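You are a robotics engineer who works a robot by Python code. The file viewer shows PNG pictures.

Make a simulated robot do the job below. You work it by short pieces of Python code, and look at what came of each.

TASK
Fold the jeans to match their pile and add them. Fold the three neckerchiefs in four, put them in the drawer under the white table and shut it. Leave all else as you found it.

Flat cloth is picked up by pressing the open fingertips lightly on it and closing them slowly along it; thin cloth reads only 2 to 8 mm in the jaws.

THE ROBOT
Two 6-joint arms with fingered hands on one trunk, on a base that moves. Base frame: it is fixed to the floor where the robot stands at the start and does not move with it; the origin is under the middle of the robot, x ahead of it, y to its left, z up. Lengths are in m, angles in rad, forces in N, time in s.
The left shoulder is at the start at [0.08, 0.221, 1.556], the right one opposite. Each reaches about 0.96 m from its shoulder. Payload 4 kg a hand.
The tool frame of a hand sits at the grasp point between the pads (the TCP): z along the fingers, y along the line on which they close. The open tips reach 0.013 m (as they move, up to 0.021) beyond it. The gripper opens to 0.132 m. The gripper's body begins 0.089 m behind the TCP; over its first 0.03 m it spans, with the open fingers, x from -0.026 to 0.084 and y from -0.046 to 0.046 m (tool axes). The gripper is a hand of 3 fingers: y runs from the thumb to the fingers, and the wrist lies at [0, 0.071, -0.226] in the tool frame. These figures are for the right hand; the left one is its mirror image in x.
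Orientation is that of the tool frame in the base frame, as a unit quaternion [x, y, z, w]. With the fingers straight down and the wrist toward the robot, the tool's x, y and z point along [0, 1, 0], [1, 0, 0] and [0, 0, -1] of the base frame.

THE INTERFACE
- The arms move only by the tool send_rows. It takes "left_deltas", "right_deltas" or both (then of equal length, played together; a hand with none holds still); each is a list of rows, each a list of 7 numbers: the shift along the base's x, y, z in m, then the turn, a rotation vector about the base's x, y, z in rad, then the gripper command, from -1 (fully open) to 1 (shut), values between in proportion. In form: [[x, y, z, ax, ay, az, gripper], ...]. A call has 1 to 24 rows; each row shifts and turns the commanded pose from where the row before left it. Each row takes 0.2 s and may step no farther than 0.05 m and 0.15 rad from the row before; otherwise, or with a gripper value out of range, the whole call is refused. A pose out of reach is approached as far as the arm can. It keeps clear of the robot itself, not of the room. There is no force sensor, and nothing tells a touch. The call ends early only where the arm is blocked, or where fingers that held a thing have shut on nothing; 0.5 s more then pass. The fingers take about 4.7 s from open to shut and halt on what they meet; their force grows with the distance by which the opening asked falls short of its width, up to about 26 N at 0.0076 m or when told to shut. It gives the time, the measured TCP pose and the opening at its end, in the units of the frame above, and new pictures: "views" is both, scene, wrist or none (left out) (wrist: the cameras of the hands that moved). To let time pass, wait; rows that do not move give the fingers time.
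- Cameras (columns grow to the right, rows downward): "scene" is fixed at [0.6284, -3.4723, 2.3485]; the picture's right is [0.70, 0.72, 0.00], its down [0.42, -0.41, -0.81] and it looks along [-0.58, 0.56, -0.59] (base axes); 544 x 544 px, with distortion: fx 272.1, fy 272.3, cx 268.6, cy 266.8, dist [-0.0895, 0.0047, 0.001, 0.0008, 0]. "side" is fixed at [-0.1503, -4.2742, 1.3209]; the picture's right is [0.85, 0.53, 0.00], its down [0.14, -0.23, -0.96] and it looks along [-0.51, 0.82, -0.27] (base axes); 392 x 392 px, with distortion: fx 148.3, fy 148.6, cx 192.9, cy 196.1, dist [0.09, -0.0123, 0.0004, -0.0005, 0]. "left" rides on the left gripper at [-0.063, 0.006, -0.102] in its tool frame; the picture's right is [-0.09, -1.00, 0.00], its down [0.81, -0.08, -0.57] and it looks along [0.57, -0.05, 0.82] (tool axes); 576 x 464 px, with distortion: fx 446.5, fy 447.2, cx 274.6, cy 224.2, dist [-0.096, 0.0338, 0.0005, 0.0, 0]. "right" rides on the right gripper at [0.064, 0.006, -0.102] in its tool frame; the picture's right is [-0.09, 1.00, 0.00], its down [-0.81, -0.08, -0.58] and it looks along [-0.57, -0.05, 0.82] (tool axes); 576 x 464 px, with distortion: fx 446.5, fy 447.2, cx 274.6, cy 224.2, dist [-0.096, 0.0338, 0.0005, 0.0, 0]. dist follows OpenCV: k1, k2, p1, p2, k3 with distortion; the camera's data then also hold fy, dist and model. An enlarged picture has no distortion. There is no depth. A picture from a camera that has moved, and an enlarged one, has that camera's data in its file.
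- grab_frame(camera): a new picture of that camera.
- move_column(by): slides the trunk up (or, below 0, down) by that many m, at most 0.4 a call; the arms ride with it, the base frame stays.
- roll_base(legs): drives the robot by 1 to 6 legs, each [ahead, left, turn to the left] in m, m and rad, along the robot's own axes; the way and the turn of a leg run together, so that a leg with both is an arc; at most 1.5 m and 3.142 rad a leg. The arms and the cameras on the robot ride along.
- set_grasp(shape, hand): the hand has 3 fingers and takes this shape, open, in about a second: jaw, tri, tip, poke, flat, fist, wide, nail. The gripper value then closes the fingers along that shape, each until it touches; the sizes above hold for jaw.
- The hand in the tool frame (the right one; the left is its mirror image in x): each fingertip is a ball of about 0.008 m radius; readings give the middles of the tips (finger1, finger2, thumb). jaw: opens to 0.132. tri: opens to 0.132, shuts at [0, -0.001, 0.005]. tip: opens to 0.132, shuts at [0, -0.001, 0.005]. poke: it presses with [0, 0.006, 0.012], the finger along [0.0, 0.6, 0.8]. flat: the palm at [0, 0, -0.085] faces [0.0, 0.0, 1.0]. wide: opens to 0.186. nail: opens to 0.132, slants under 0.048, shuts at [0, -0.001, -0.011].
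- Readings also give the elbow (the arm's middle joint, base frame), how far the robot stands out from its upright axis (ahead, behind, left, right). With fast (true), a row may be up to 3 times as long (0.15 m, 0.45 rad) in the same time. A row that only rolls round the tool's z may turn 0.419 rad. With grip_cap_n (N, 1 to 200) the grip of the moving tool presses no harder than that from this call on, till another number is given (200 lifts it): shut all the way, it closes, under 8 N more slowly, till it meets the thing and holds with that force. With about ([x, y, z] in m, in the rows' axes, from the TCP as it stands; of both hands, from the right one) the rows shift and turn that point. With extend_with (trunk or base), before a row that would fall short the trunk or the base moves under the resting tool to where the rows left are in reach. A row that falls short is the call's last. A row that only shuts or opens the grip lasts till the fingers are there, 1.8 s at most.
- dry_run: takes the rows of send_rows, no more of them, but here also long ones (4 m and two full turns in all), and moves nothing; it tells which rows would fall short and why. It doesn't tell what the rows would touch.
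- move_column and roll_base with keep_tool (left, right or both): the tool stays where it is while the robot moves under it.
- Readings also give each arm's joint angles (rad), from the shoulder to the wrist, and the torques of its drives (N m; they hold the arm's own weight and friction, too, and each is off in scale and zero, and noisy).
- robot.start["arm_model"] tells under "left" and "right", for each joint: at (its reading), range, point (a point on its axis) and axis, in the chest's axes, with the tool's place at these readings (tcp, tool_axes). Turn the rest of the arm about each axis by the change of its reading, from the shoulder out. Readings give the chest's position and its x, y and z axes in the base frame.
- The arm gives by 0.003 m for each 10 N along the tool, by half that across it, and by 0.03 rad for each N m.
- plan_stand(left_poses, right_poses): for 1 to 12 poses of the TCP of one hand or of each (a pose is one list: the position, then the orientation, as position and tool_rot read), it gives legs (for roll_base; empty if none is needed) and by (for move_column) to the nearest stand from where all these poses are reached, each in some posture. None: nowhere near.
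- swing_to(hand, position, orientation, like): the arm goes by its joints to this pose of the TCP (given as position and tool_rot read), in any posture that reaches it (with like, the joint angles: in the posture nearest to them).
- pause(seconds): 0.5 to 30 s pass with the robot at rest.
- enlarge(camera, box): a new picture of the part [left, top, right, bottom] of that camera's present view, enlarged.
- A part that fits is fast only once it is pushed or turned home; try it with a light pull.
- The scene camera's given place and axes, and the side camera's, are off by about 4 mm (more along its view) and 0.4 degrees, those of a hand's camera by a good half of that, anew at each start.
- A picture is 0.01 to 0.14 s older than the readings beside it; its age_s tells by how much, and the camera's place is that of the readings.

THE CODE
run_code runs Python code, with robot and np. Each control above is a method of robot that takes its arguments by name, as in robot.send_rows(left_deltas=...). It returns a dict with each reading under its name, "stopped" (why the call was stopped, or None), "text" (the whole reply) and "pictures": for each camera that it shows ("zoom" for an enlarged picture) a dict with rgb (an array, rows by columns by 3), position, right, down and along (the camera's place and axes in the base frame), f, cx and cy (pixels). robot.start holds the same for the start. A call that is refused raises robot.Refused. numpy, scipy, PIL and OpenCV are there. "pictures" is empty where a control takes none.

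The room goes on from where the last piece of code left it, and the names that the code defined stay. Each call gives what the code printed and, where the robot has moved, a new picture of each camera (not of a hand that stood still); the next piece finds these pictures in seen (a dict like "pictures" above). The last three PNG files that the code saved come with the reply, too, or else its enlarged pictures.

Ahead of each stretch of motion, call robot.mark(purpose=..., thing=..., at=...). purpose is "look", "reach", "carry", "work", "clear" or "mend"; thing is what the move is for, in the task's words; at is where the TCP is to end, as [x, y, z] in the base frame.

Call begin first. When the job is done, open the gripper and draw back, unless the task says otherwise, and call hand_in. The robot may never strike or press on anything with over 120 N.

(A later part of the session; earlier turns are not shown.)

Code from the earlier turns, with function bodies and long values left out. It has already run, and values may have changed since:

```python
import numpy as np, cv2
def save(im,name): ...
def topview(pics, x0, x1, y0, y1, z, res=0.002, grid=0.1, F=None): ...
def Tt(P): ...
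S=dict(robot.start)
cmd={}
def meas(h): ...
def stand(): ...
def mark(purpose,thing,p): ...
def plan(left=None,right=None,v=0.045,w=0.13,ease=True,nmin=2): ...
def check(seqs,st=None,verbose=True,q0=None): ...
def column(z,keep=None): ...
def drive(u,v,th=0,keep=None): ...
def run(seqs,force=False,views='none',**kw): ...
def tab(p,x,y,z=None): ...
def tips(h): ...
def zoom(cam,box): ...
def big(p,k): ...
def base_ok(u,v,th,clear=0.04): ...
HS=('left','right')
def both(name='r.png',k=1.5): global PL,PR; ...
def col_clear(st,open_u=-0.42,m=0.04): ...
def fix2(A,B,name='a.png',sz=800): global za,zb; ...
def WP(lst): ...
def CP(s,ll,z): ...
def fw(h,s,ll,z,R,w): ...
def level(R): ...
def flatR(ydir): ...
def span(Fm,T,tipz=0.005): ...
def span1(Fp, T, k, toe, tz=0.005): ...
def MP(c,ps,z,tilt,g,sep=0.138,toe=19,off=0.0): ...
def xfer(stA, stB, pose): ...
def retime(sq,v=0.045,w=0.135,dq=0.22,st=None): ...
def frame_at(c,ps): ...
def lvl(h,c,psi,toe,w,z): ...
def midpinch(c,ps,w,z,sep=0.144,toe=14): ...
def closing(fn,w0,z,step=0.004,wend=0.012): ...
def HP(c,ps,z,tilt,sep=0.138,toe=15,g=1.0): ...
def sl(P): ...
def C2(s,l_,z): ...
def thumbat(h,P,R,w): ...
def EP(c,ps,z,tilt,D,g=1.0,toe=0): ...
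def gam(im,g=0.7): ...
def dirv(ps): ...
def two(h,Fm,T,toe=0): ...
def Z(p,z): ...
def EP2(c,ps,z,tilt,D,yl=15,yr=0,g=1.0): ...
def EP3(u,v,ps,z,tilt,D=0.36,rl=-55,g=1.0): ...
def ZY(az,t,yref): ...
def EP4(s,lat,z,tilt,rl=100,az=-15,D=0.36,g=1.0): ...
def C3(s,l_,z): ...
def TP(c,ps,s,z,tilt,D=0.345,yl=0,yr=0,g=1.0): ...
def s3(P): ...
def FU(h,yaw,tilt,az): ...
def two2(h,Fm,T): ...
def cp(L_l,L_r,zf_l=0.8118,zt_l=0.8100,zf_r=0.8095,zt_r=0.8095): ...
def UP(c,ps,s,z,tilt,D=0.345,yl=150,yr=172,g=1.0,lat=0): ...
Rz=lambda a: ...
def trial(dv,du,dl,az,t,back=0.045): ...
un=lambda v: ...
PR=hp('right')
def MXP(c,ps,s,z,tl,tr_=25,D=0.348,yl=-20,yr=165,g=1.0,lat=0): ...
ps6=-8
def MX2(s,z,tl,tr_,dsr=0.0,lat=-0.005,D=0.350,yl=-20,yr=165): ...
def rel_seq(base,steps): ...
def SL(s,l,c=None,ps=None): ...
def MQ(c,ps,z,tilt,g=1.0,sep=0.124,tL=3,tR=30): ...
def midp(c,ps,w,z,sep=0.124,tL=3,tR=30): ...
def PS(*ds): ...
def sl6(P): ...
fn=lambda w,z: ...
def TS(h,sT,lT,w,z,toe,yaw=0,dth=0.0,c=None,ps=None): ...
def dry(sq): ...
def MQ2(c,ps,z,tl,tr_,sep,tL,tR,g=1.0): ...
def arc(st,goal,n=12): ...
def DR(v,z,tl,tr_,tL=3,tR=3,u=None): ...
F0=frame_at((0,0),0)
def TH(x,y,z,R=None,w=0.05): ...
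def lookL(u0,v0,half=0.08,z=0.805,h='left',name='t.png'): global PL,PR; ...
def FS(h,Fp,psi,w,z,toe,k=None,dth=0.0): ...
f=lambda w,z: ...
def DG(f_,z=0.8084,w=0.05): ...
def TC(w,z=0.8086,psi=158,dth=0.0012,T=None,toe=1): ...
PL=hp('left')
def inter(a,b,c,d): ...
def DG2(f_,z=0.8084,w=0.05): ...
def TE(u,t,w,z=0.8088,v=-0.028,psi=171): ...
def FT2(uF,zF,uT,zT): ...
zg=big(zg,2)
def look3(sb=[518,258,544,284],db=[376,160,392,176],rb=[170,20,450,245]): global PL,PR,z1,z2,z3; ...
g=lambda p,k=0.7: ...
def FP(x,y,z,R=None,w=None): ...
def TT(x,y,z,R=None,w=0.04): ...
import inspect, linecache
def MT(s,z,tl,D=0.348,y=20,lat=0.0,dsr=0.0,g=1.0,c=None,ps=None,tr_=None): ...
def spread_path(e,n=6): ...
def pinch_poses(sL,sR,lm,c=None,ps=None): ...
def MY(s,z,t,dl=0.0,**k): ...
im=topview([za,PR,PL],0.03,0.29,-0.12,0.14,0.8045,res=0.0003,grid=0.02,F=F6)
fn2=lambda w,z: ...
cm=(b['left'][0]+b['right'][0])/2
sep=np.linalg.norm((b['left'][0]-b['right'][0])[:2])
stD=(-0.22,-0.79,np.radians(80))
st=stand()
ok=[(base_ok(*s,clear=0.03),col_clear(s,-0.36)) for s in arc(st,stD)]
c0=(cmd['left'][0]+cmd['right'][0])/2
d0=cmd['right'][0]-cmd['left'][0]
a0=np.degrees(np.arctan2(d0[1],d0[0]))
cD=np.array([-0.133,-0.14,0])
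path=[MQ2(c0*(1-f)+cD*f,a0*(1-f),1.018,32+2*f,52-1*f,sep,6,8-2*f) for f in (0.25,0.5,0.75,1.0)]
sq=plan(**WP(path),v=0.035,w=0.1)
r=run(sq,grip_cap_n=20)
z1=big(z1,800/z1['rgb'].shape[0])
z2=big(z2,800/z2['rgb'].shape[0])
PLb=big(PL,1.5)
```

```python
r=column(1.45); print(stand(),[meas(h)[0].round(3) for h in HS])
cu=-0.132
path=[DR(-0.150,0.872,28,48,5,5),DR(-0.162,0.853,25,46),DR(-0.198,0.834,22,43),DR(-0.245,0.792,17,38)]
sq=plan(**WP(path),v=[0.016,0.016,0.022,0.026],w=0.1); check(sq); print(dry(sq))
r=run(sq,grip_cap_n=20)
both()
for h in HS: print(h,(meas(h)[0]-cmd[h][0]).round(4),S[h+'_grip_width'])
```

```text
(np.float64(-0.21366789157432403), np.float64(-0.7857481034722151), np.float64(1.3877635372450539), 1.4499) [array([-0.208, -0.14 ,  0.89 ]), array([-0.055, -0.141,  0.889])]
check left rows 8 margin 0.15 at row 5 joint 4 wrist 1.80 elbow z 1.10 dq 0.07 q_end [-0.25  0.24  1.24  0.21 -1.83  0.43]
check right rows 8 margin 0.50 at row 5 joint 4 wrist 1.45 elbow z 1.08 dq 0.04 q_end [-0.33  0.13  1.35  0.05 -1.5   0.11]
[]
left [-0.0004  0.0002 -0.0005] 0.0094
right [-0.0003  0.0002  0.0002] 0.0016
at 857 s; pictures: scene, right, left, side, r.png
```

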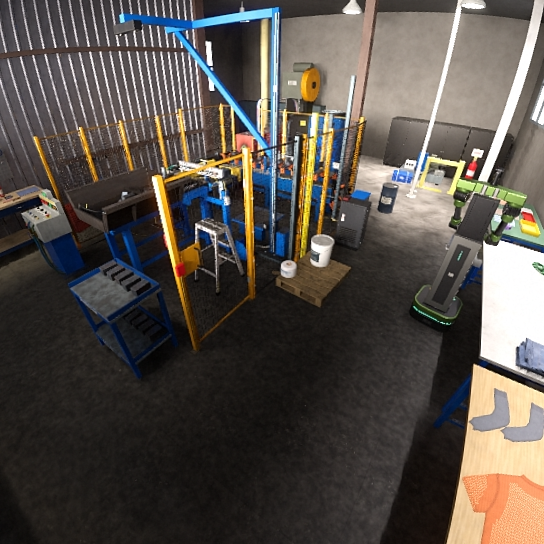

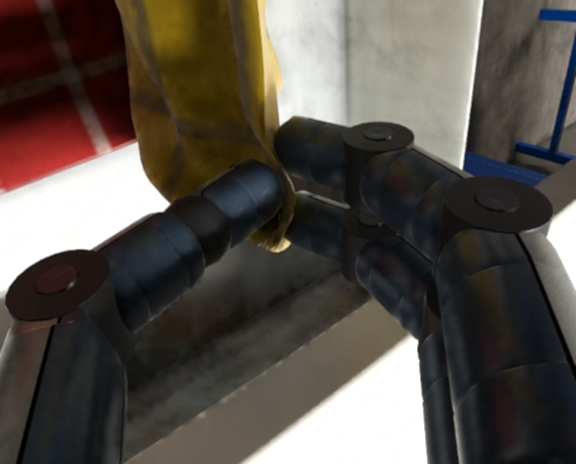

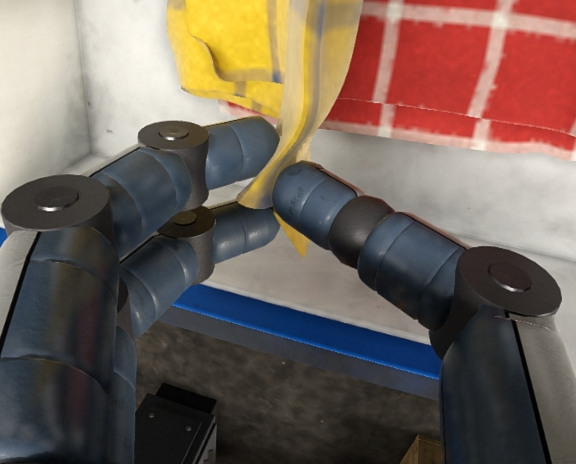

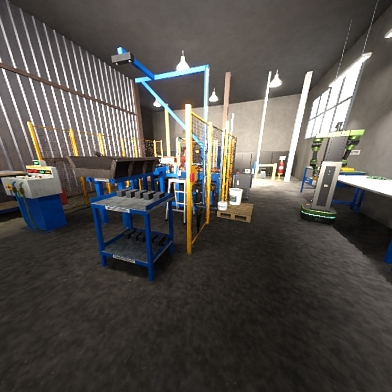

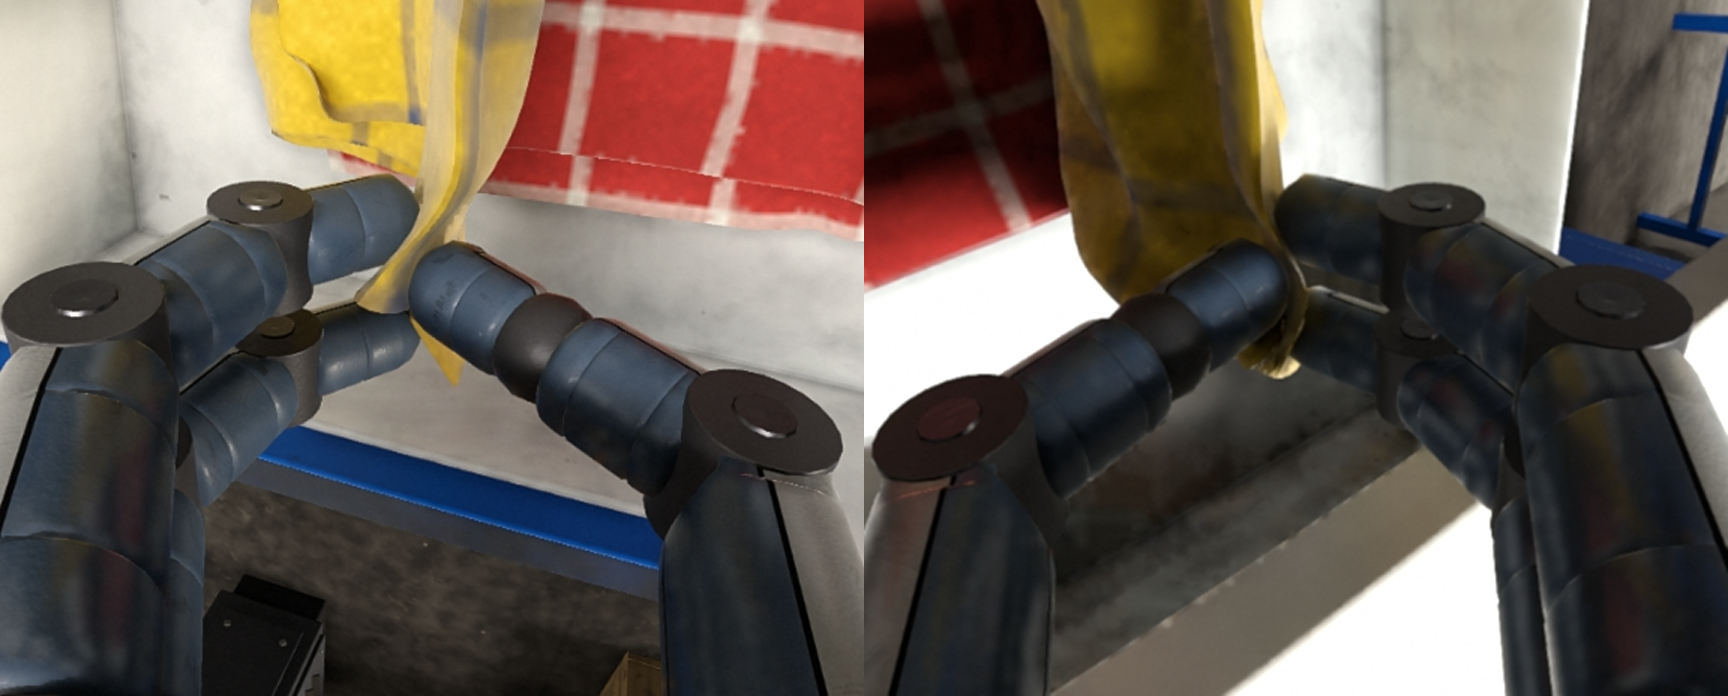

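```python
z1=zoom('left',[150,0,380,150]); z2=zoom('right',[90,0,320,230])
z1=big(z1,900/z1['rgb'].shape[0]); z2=big(z2,900/z2['rgb'].shape[0])
save(g(z1,0.9),'z1.png'); save(g(z2,0.5),'z2.png')
```

```text
at 857 s; pictures: z1.png, z2.png
```

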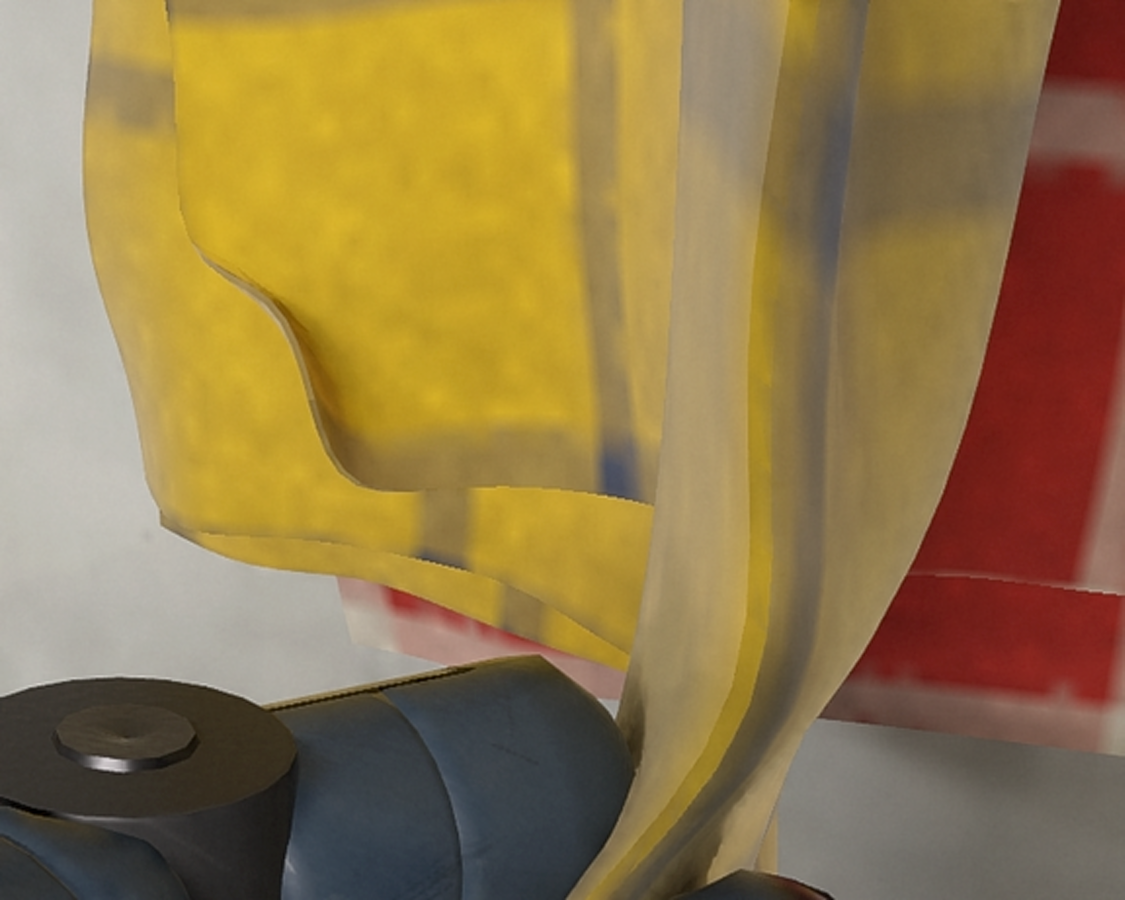

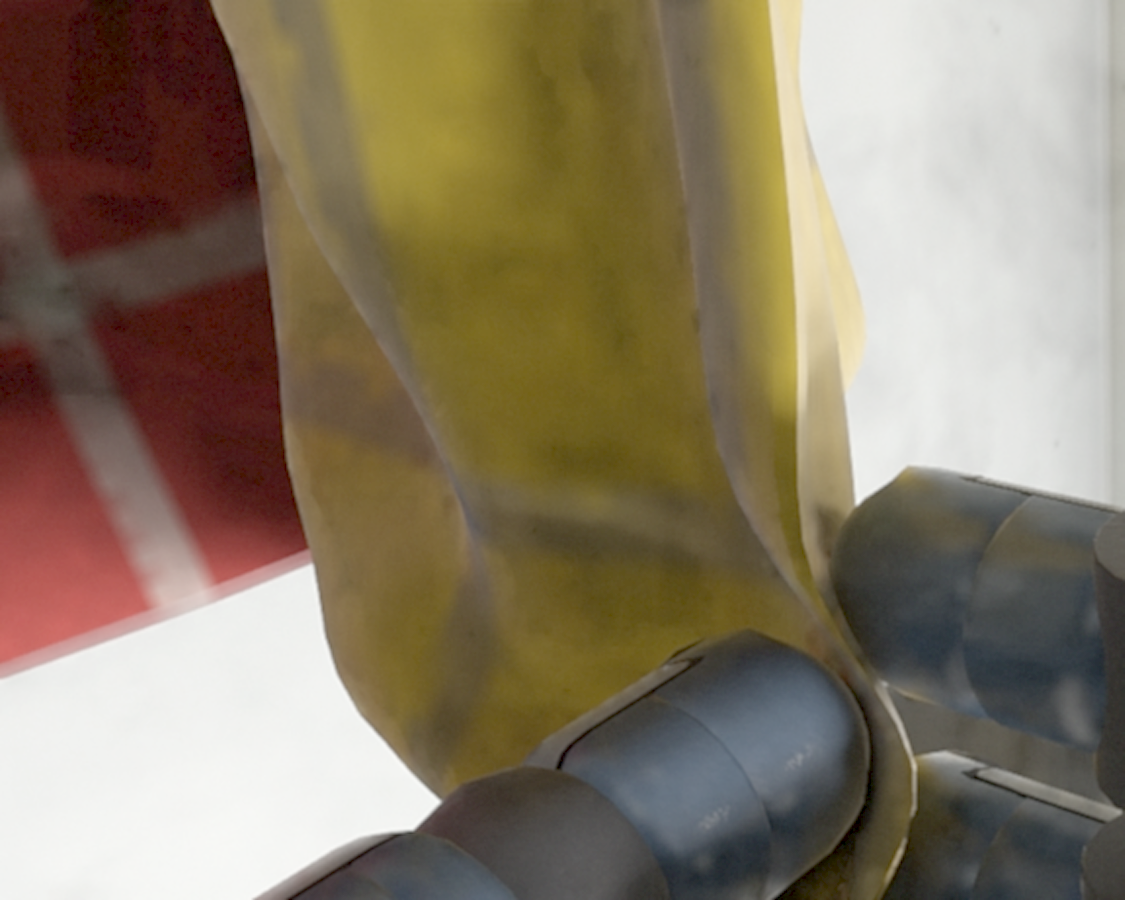

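```python
print(tab(z1,160,520,0.668).round(3),tab(z1,440,550,0.672).round(3),tab(z1,520,620,0.667).round(3))
e=DR(-0.340,0.692,6,27)
sq=plan(**WP([DR(-0.298,0.738,12,33),e]),v=[0.025,0.018],w=0.1); check(sq); print(dry(sq))
r=run(sq,grip_cap_n=20)
for h in HS: print(h,(meas(h)[0]-cmd[h][0]).round(4),S[h+'_grip_width'],[t[2].round(3) for t in tips(h)])
both()
```

```text
[-0.222 -0.155  0.668] [-0.219 -0.191  0.672] [-0.226 -0.199  0.667]
check left rows 8 margin 0.19 at row 0 joint 4 wrist 1.68 elbow z 1.09 dq 0.06 q_end [-0.3   0.23  0.94  0.3  -1.68  0.42]
check right rows 8 margin 0.51 at row 0 joint 4 wrist 1.44 elbow z 1.08 dq 0.04 q_end [-0.35  0.07  1.15  0.08 -1.44  0.12]
[]
left [-0.0002  0.     -0.0002] 0.0094 [np.float64(0.69), np.float64(0.689), np.float64(0.691)]
right [-0.0006 -0.0003  0.0005] 0.0016 [np.float64(0.692), np.float64(0.691), np.float64(0.687)]
at 859 s; pictures: scene, right, left, side, r.png
```

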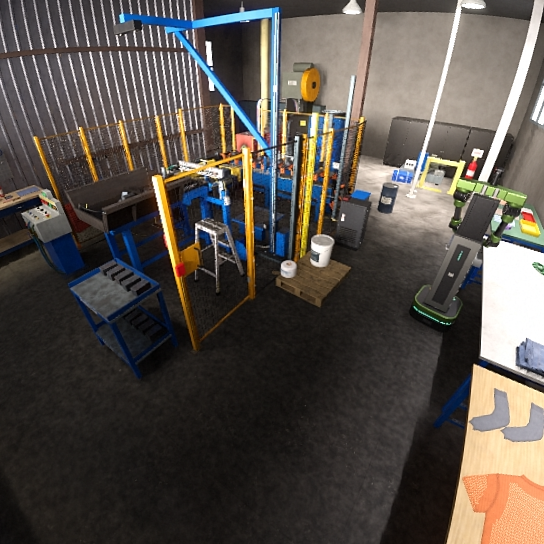

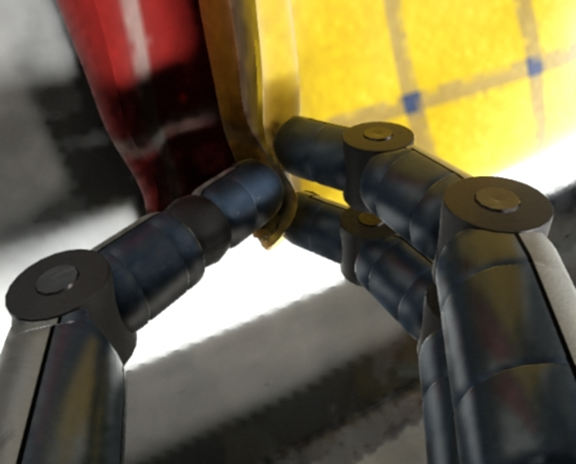

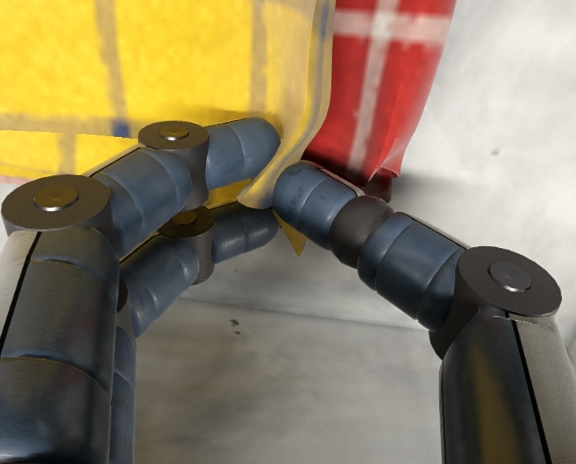

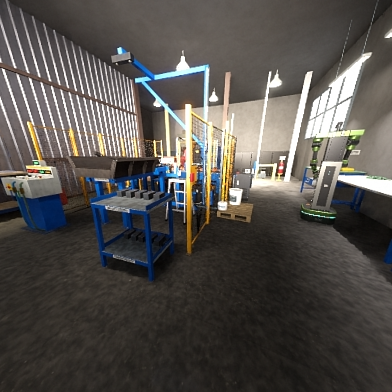

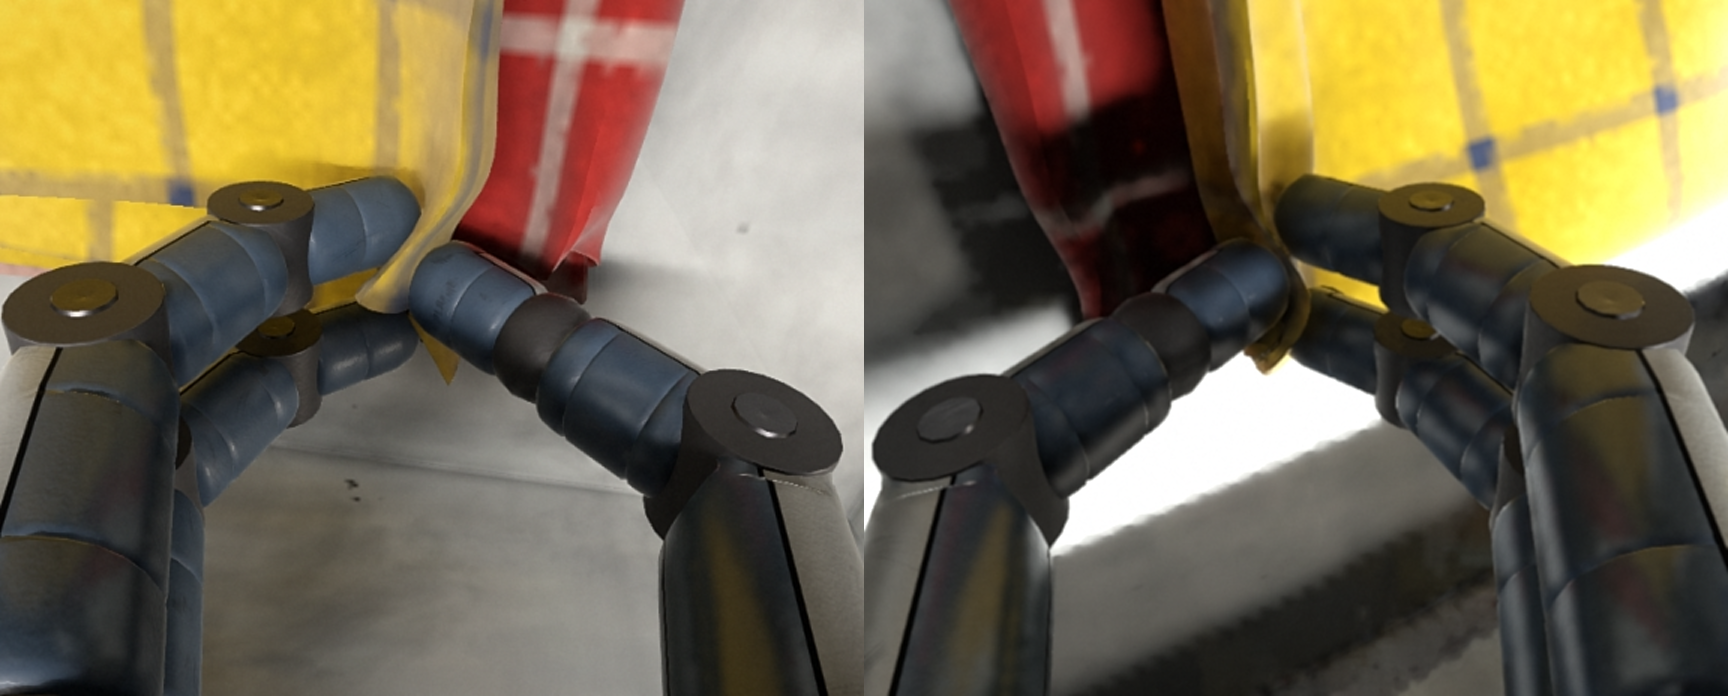

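```python
psR=90
sq=rel_seq(e,[(0.018,0.006,{'left':0.002,'right':0.004}),(0.026,0.013,{'left':0.004,'right':0.008}),(0.034,0.020,{'left':0.007,'right':0.012}),(0.04,0.027,{'left':0.011,'right':0.017}),(0.04,0.031,0.026),(0.04,0.031,0.042),(0.04,0.025,0.056),(0.04,0.018,0.064)])
check(sq); print(dry(sq))
mark('clear','yellow neckerchief',sq['left'][-1][0]+[0,0,0.128])
r=run(sq)
both('r0.png'); PL0,PR0=PL,PR
r=column(1.578)
both()
save(np.hstack([topview([PL0,PR0],-0.30,0.04,-0.50,-0.06,0.670,res=0.0005,grid=0.05,F=F0),topview([PL,PR],-0.30,0.04,-0.50,-0.06,0.670,res=0.0005,grid=0.05,F=F0)]),'t.png')
```

```text
check left rows 8 margin 0.10 at row 7 joint 4 wrist 1.69 elbow z 1.08 dq 0.09 q_end [-0.32  0.09  1.31  0.33 -1.91  0.51]
check right rows 8 margin 0.36 at row 7 joint 4 wrist 1.45 elbow z 1.07 dq 0.07 q_end [-0.36 -0.05  1.48  0.08 -1.65  0.14]
[]
at 863 s; pictures: scene, right, left, side, r0.png, r.png, t.png
```

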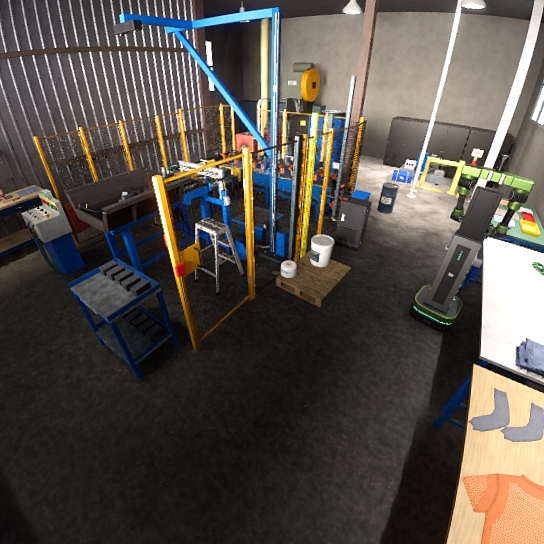

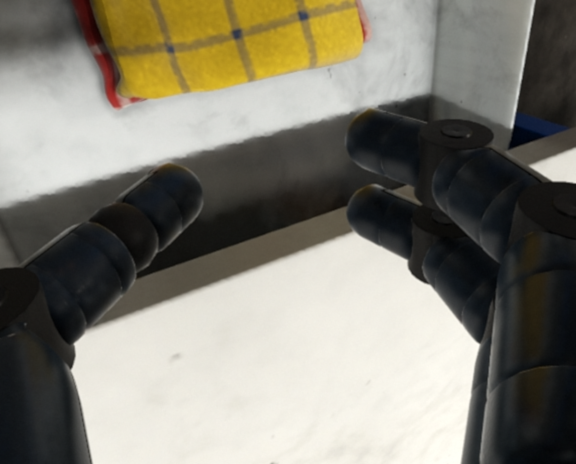

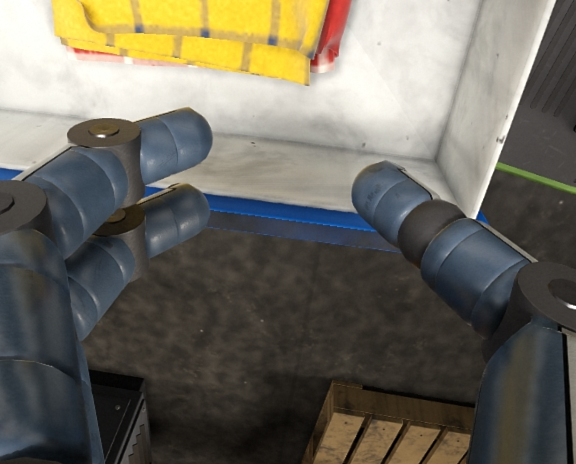

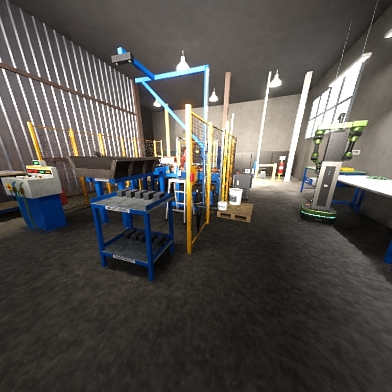

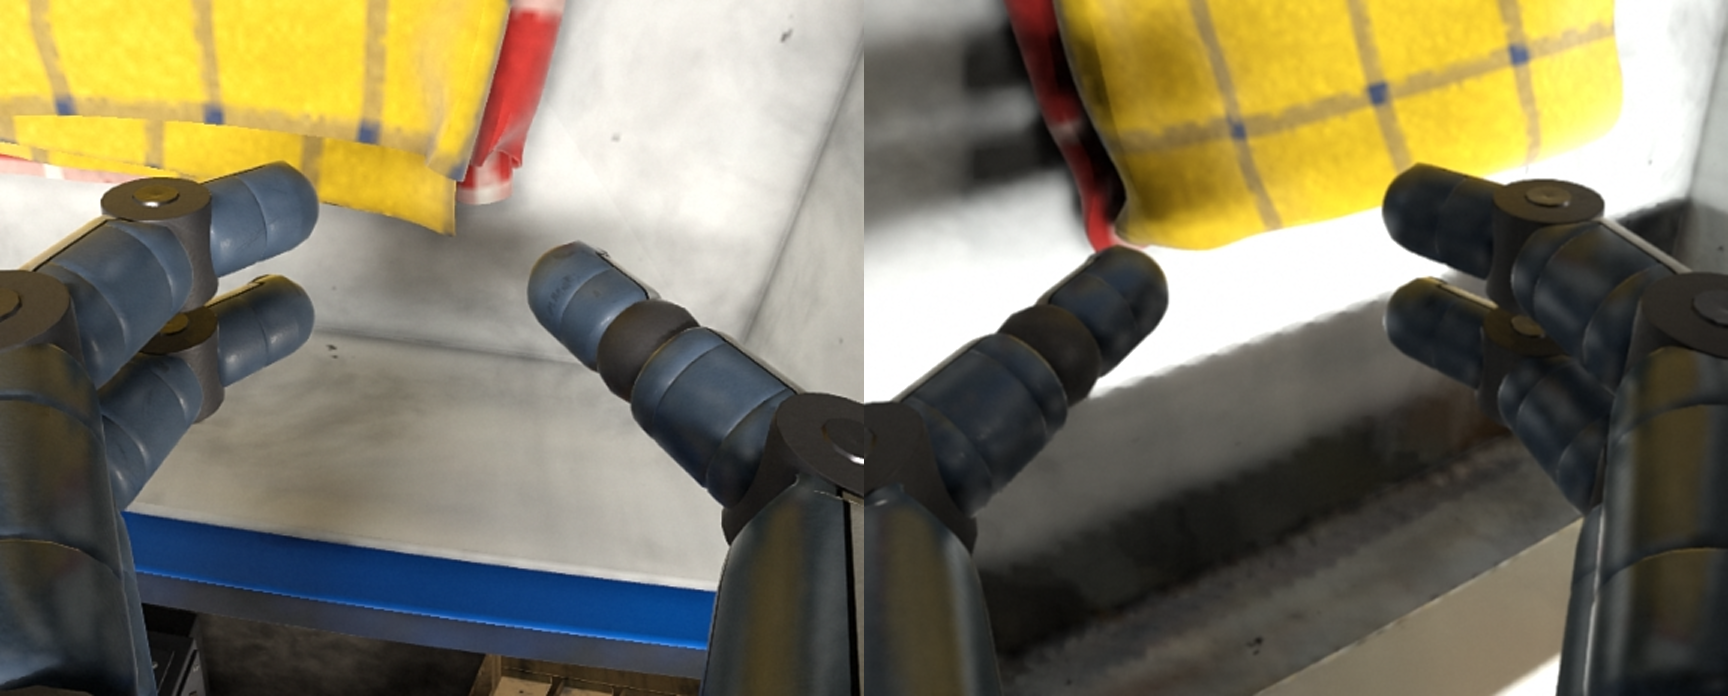

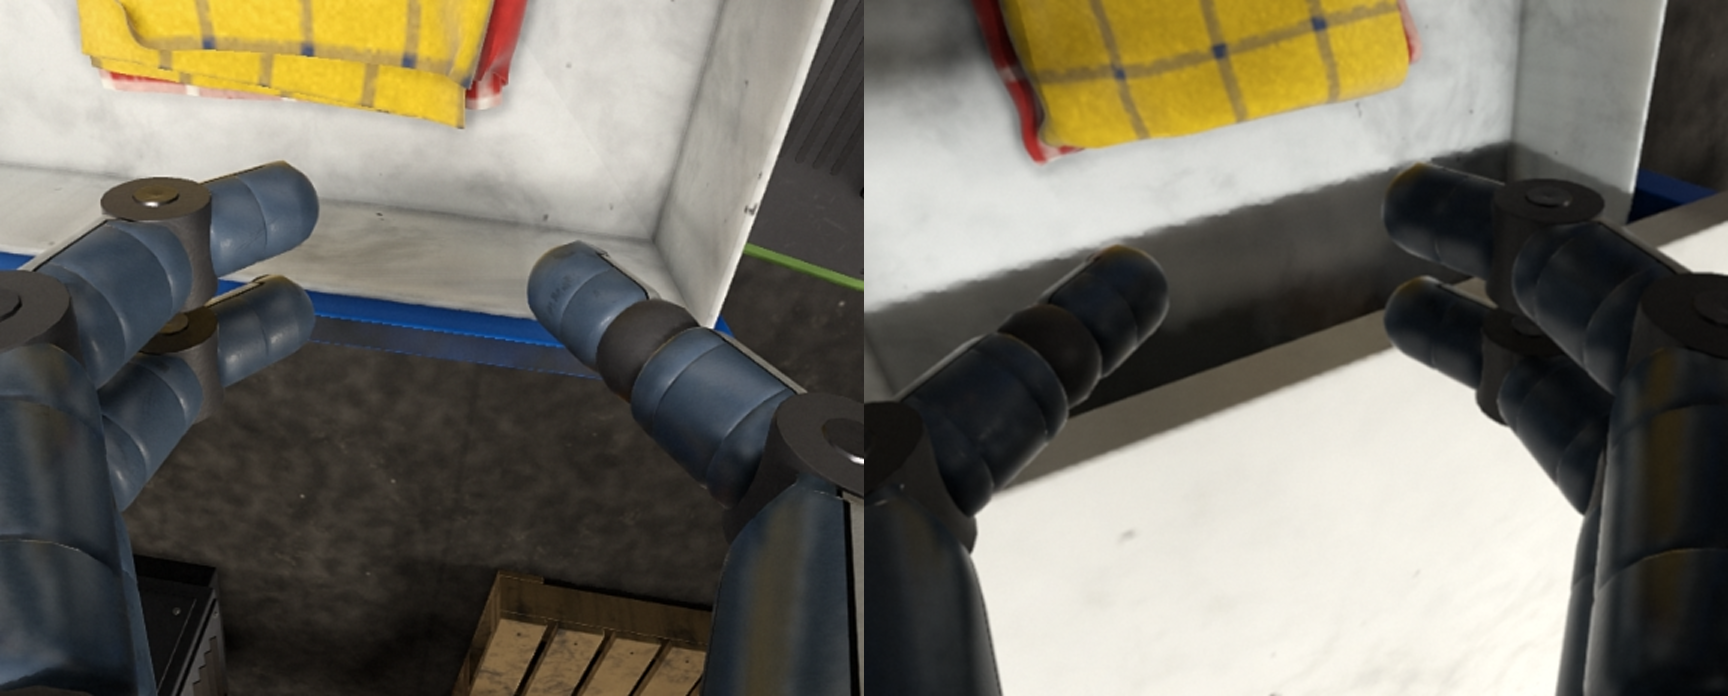

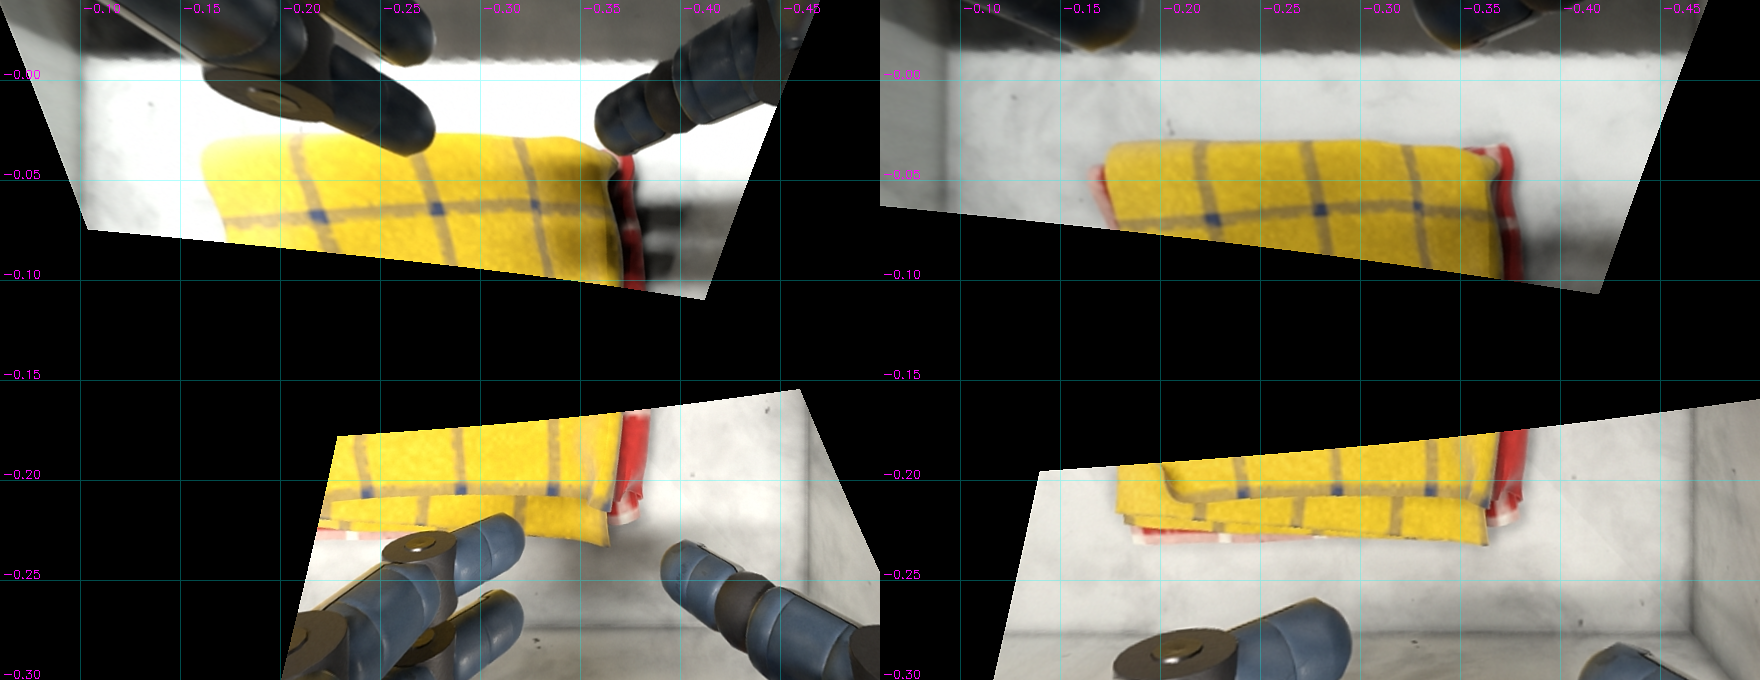

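```python
print(zg['rgb'].shape,Tt(zg['position']).round(3))
save(g(zg,0.8),'z1.png')
ga=zoom('scene',[528,258,544,280]); gb=zoom('side',[372,172,392,184]); ga=big(ga,900/ga['rgb'].shape[0]); gb=big(gb,1100/gb['rgb'].shape[1])
im=np.zeros((900,ga['rgb'].shape[1]+1100,3),np.uint8); im[:,:ga['rgb'].shape[1]]=ga['rgb'][:900]; im[:gb['rgb'].shape[0],ga['rgb'].shape[1]:]=gb['rgb'][:,:1100]
save(im,'z2.png')
save(topview([zg],0.46,0.80,-0.56,-0.22,0.808,res=0.00035,grid=0.05,F=F0),'t.png')
```

```text
(922, 1152, 3) [ 0.301 -0.03   1.495]
Traceback (most recent call last):
  File "code379", line 4, in <module>
    im=np.zeros((900,ga['rgb'].shape[1]+1100,3),np.uint8); im[:,:ga['rgb'].shape[1]]=ga['rgb'][:900]; im[:gb['rgb'].shape[0],ga['rgb'].shape[1]:]=gb['rgb'][:,:1100]
                                                                                                      ~~^^^^^^^^^^^^^^^^^^^^^^^^^^^^^^^^^^^^^^^^^
ValueError: could not broadcast input array from shape (1100,1100,3) into shape (900,1100,3)
at 863 s; pictures: z1.png
```

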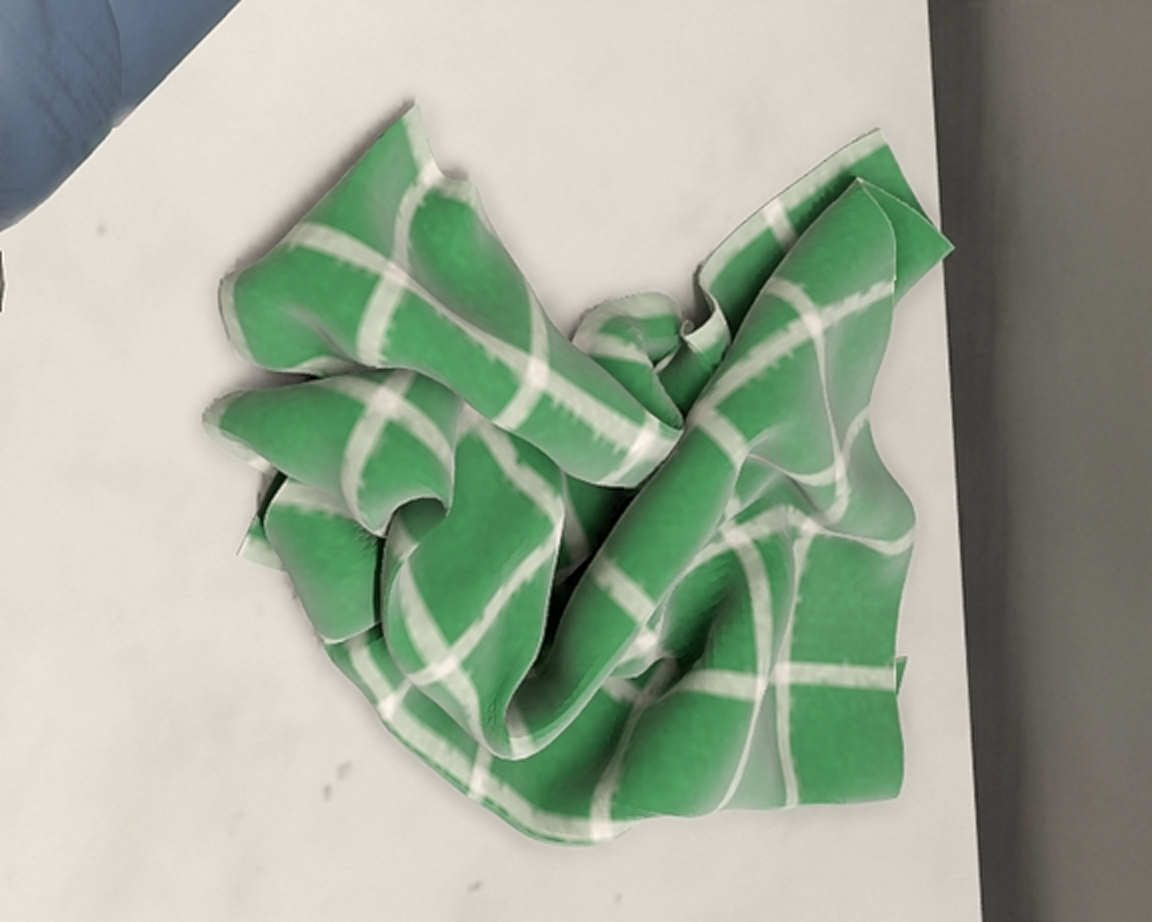

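```python
ga=zoom('scene',[526,256,544,274]); gb=zoom('side',[372,170,386,184]); ga=big(ga,900/ga['rgb'].shape[0]); gb=big(gb,900/gb['rgb'].shape[0])
save(np.hstack([ga['rgb'][:900],gb['rgb'][:900]]),'z2.png')
save(topview([zg],0.46,0.80,-0.56,-0.22,0.808,res=0.00035,grid=0.05,F=F0),'t.png')
for n,p in dict(K1=(413,100),K2=(240,553),K3=(877,128),K4=(953,247),K5=(907,657),f1=(205,420),f2=(222,290),n=(860,180)).items(): print(n,tab(zg,*p,0.806).round(3))
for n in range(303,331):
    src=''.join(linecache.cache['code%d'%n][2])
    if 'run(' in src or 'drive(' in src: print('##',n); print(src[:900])
```

```text
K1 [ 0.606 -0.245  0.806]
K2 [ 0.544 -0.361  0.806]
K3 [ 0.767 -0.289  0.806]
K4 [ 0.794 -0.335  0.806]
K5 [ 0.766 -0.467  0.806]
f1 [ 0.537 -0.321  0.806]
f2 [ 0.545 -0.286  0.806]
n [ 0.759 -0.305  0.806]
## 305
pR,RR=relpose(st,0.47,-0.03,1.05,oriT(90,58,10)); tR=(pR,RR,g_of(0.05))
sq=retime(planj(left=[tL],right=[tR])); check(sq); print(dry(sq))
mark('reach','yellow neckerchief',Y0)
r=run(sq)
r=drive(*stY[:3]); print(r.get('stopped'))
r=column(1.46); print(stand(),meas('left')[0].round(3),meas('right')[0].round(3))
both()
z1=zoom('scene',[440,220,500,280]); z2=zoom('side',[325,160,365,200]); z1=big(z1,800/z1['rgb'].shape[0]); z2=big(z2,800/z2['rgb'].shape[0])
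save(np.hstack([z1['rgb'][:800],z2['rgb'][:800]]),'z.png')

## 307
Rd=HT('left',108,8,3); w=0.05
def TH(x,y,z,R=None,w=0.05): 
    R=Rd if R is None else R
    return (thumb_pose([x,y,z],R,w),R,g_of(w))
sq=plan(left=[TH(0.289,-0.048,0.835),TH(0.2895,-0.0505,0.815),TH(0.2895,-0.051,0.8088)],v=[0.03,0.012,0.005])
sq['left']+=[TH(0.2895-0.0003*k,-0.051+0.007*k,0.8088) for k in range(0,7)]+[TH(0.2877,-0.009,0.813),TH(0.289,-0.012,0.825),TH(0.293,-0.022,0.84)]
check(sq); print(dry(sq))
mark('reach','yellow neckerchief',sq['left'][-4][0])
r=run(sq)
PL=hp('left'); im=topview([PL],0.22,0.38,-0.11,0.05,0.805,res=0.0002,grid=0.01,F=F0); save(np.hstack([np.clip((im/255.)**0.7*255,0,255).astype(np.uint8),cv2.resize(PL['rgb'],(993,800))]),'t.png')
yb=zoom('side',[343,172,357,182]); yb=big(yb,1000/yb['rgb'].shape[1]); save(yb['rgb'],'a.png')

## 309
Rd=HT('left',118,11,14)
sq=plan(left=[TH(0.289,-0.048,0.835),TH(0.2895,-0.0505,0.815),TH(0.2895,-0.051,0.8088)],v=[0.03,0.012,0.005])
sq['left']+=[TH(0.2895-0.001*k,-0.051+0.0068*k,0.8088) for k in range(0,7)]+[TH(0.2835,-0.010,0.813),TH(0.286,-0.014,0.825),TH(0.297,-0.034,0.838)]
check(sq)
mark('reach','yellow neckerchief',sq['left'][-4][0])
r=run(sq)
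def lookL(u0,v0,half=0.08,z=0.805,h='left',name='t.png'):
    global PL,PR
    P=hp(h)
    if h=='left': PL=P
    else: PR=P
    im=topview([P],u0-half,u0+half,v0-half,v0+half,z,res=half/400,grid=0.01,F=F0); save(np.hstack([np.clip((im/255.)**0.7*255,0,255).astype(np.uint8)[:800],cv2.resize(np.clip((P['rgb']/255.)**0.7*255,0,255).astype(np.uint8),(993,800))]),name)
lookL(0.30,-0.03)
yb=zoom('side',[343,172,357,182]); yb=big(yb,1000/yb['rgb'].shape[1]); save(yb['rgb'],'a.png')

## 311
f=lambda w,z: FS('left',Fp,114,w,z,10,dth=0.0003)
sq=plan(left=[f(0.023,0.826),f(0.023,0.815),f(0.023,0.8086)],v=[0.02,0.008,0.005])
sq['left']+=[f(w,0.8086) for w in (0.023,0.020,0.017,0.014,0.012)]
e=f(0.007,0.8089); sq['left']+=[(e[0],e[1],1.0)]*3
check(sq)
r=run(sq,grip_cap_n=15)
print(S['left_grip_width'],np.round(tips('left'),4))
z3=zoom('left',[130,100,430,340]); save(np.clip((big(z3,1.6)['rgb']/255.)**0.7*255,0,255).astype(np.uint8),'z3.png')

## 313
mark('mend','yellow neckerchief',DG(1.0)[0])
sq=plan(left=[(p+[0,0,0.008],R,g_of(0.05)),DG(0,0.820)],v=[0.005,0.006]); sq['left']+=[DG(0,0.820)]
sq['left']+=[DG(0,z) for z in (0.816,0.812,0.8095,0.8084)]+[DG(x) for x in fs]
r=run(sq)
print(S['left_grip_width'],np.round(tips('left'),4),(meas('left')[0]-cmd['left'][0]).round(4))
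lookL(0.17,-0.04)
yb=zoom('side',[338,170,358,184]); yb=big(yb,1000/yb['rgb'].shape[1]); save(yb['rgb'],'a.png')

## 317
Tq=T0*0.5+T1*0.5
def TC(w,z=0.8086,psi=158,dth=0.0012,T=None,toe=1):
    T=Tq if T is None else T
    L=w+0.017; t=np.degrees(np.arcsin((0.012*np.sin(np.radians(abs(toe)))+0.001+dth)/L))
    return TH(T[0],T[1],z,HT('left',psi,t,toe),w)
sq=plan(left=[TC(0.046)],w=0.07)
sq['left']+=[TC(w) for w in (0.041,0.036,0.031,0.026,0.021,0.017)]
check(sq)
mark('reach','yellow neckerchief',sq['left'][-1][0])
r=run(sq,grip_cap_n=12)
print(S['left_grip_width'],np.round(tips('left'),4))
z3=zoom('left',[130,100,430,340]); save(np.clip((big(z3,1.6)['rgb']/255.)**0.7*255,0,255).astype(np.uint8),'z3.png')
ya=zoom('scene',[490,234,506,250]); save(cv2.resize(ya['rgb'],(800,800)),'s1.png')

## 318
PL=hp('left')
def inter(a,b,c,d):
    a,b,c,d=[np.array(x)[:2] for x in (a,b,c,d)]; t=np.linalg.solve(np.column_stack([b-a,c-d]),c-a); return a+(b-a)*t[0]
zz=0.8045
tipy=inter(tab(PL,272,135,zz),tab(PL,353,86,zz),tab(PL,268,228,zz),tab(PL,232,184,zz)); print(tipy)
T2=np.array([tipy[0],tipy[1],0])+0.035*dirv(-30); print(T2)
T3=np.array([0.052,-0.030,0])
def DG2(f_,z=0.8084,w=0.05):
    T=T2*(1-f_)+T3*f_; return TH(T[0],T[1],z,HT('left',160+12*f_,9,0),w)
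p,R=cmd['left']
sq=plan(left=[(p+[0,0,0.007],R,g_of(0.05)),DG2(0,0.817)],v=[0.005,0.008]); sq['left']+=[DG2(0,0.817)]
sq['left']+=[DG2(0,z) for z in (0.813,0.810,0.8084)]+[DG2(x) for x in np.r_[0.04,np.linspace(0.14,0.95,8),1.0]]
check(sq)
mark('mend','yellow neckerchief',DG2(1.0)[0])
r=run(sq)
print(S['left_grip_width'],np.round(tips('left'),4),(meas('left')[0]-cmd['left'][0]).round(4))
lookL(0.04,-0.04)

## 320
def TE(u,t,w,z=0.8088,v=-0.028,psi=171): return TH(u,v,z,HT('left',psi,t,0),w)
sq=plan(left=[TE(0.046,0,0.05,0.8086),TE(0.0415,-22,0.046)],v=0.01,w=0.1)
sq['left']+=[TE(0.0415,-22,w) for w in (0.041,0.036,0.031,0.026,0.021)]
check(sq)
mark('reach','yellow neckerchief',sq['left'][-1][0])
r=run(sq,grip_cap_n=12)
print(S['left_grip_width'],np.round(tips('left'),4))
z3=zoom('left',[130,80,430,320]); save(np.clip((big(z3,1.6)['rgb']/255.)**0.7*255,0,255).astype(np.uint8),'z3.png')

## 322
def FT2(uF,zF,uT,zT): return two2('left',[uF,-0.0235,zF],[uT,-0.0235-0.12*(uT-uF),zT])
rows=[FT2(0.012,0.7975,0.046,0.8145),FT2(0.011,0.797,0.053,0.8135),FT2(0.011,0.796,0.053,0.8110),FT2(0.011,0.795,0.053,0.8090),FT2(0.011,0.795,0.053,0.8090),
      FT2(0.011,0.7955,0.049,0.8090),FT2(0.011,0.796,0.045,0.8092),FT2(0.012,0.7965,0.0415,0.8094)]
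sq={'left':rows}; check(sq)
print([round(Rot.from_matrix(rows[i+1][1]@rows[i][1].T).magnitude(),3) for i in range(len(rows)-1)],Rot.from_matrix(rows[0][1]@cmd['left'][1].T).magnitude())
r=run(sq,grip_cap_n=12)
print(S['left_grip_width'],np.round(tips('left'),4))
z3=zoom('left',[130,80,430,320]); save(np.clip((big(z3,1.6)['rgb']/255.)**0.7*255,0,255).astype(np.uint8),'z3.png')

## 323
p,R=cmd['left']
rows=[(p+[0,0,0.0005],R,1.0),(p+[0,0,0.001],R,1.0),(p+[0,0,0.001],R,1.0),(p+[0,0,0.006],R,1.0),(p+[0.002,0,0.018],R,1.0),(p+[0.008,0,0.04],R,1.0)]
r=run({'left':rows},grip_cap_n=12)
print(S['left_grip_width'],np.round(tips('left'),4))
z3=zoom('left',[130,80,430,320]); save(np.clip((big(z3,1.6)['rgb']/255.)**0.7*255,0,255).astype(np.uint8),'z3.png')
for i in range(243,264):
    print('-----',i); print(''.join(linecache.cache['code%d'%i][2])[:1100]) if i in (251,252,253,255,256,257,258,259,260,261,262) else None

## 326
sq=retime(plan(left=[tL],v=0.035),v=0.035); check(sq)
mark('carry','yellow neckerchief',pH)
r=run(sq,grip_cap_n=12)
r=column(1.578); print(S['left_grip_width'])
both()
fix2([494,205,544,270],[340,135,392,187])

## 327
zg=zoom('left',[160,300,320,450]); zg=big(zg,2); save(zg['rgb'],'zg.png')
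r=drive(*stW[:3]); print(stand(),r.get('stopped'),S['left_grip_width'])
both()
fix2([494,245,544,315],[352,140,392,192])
at 863 s; pictures: z2.png, t.png
```

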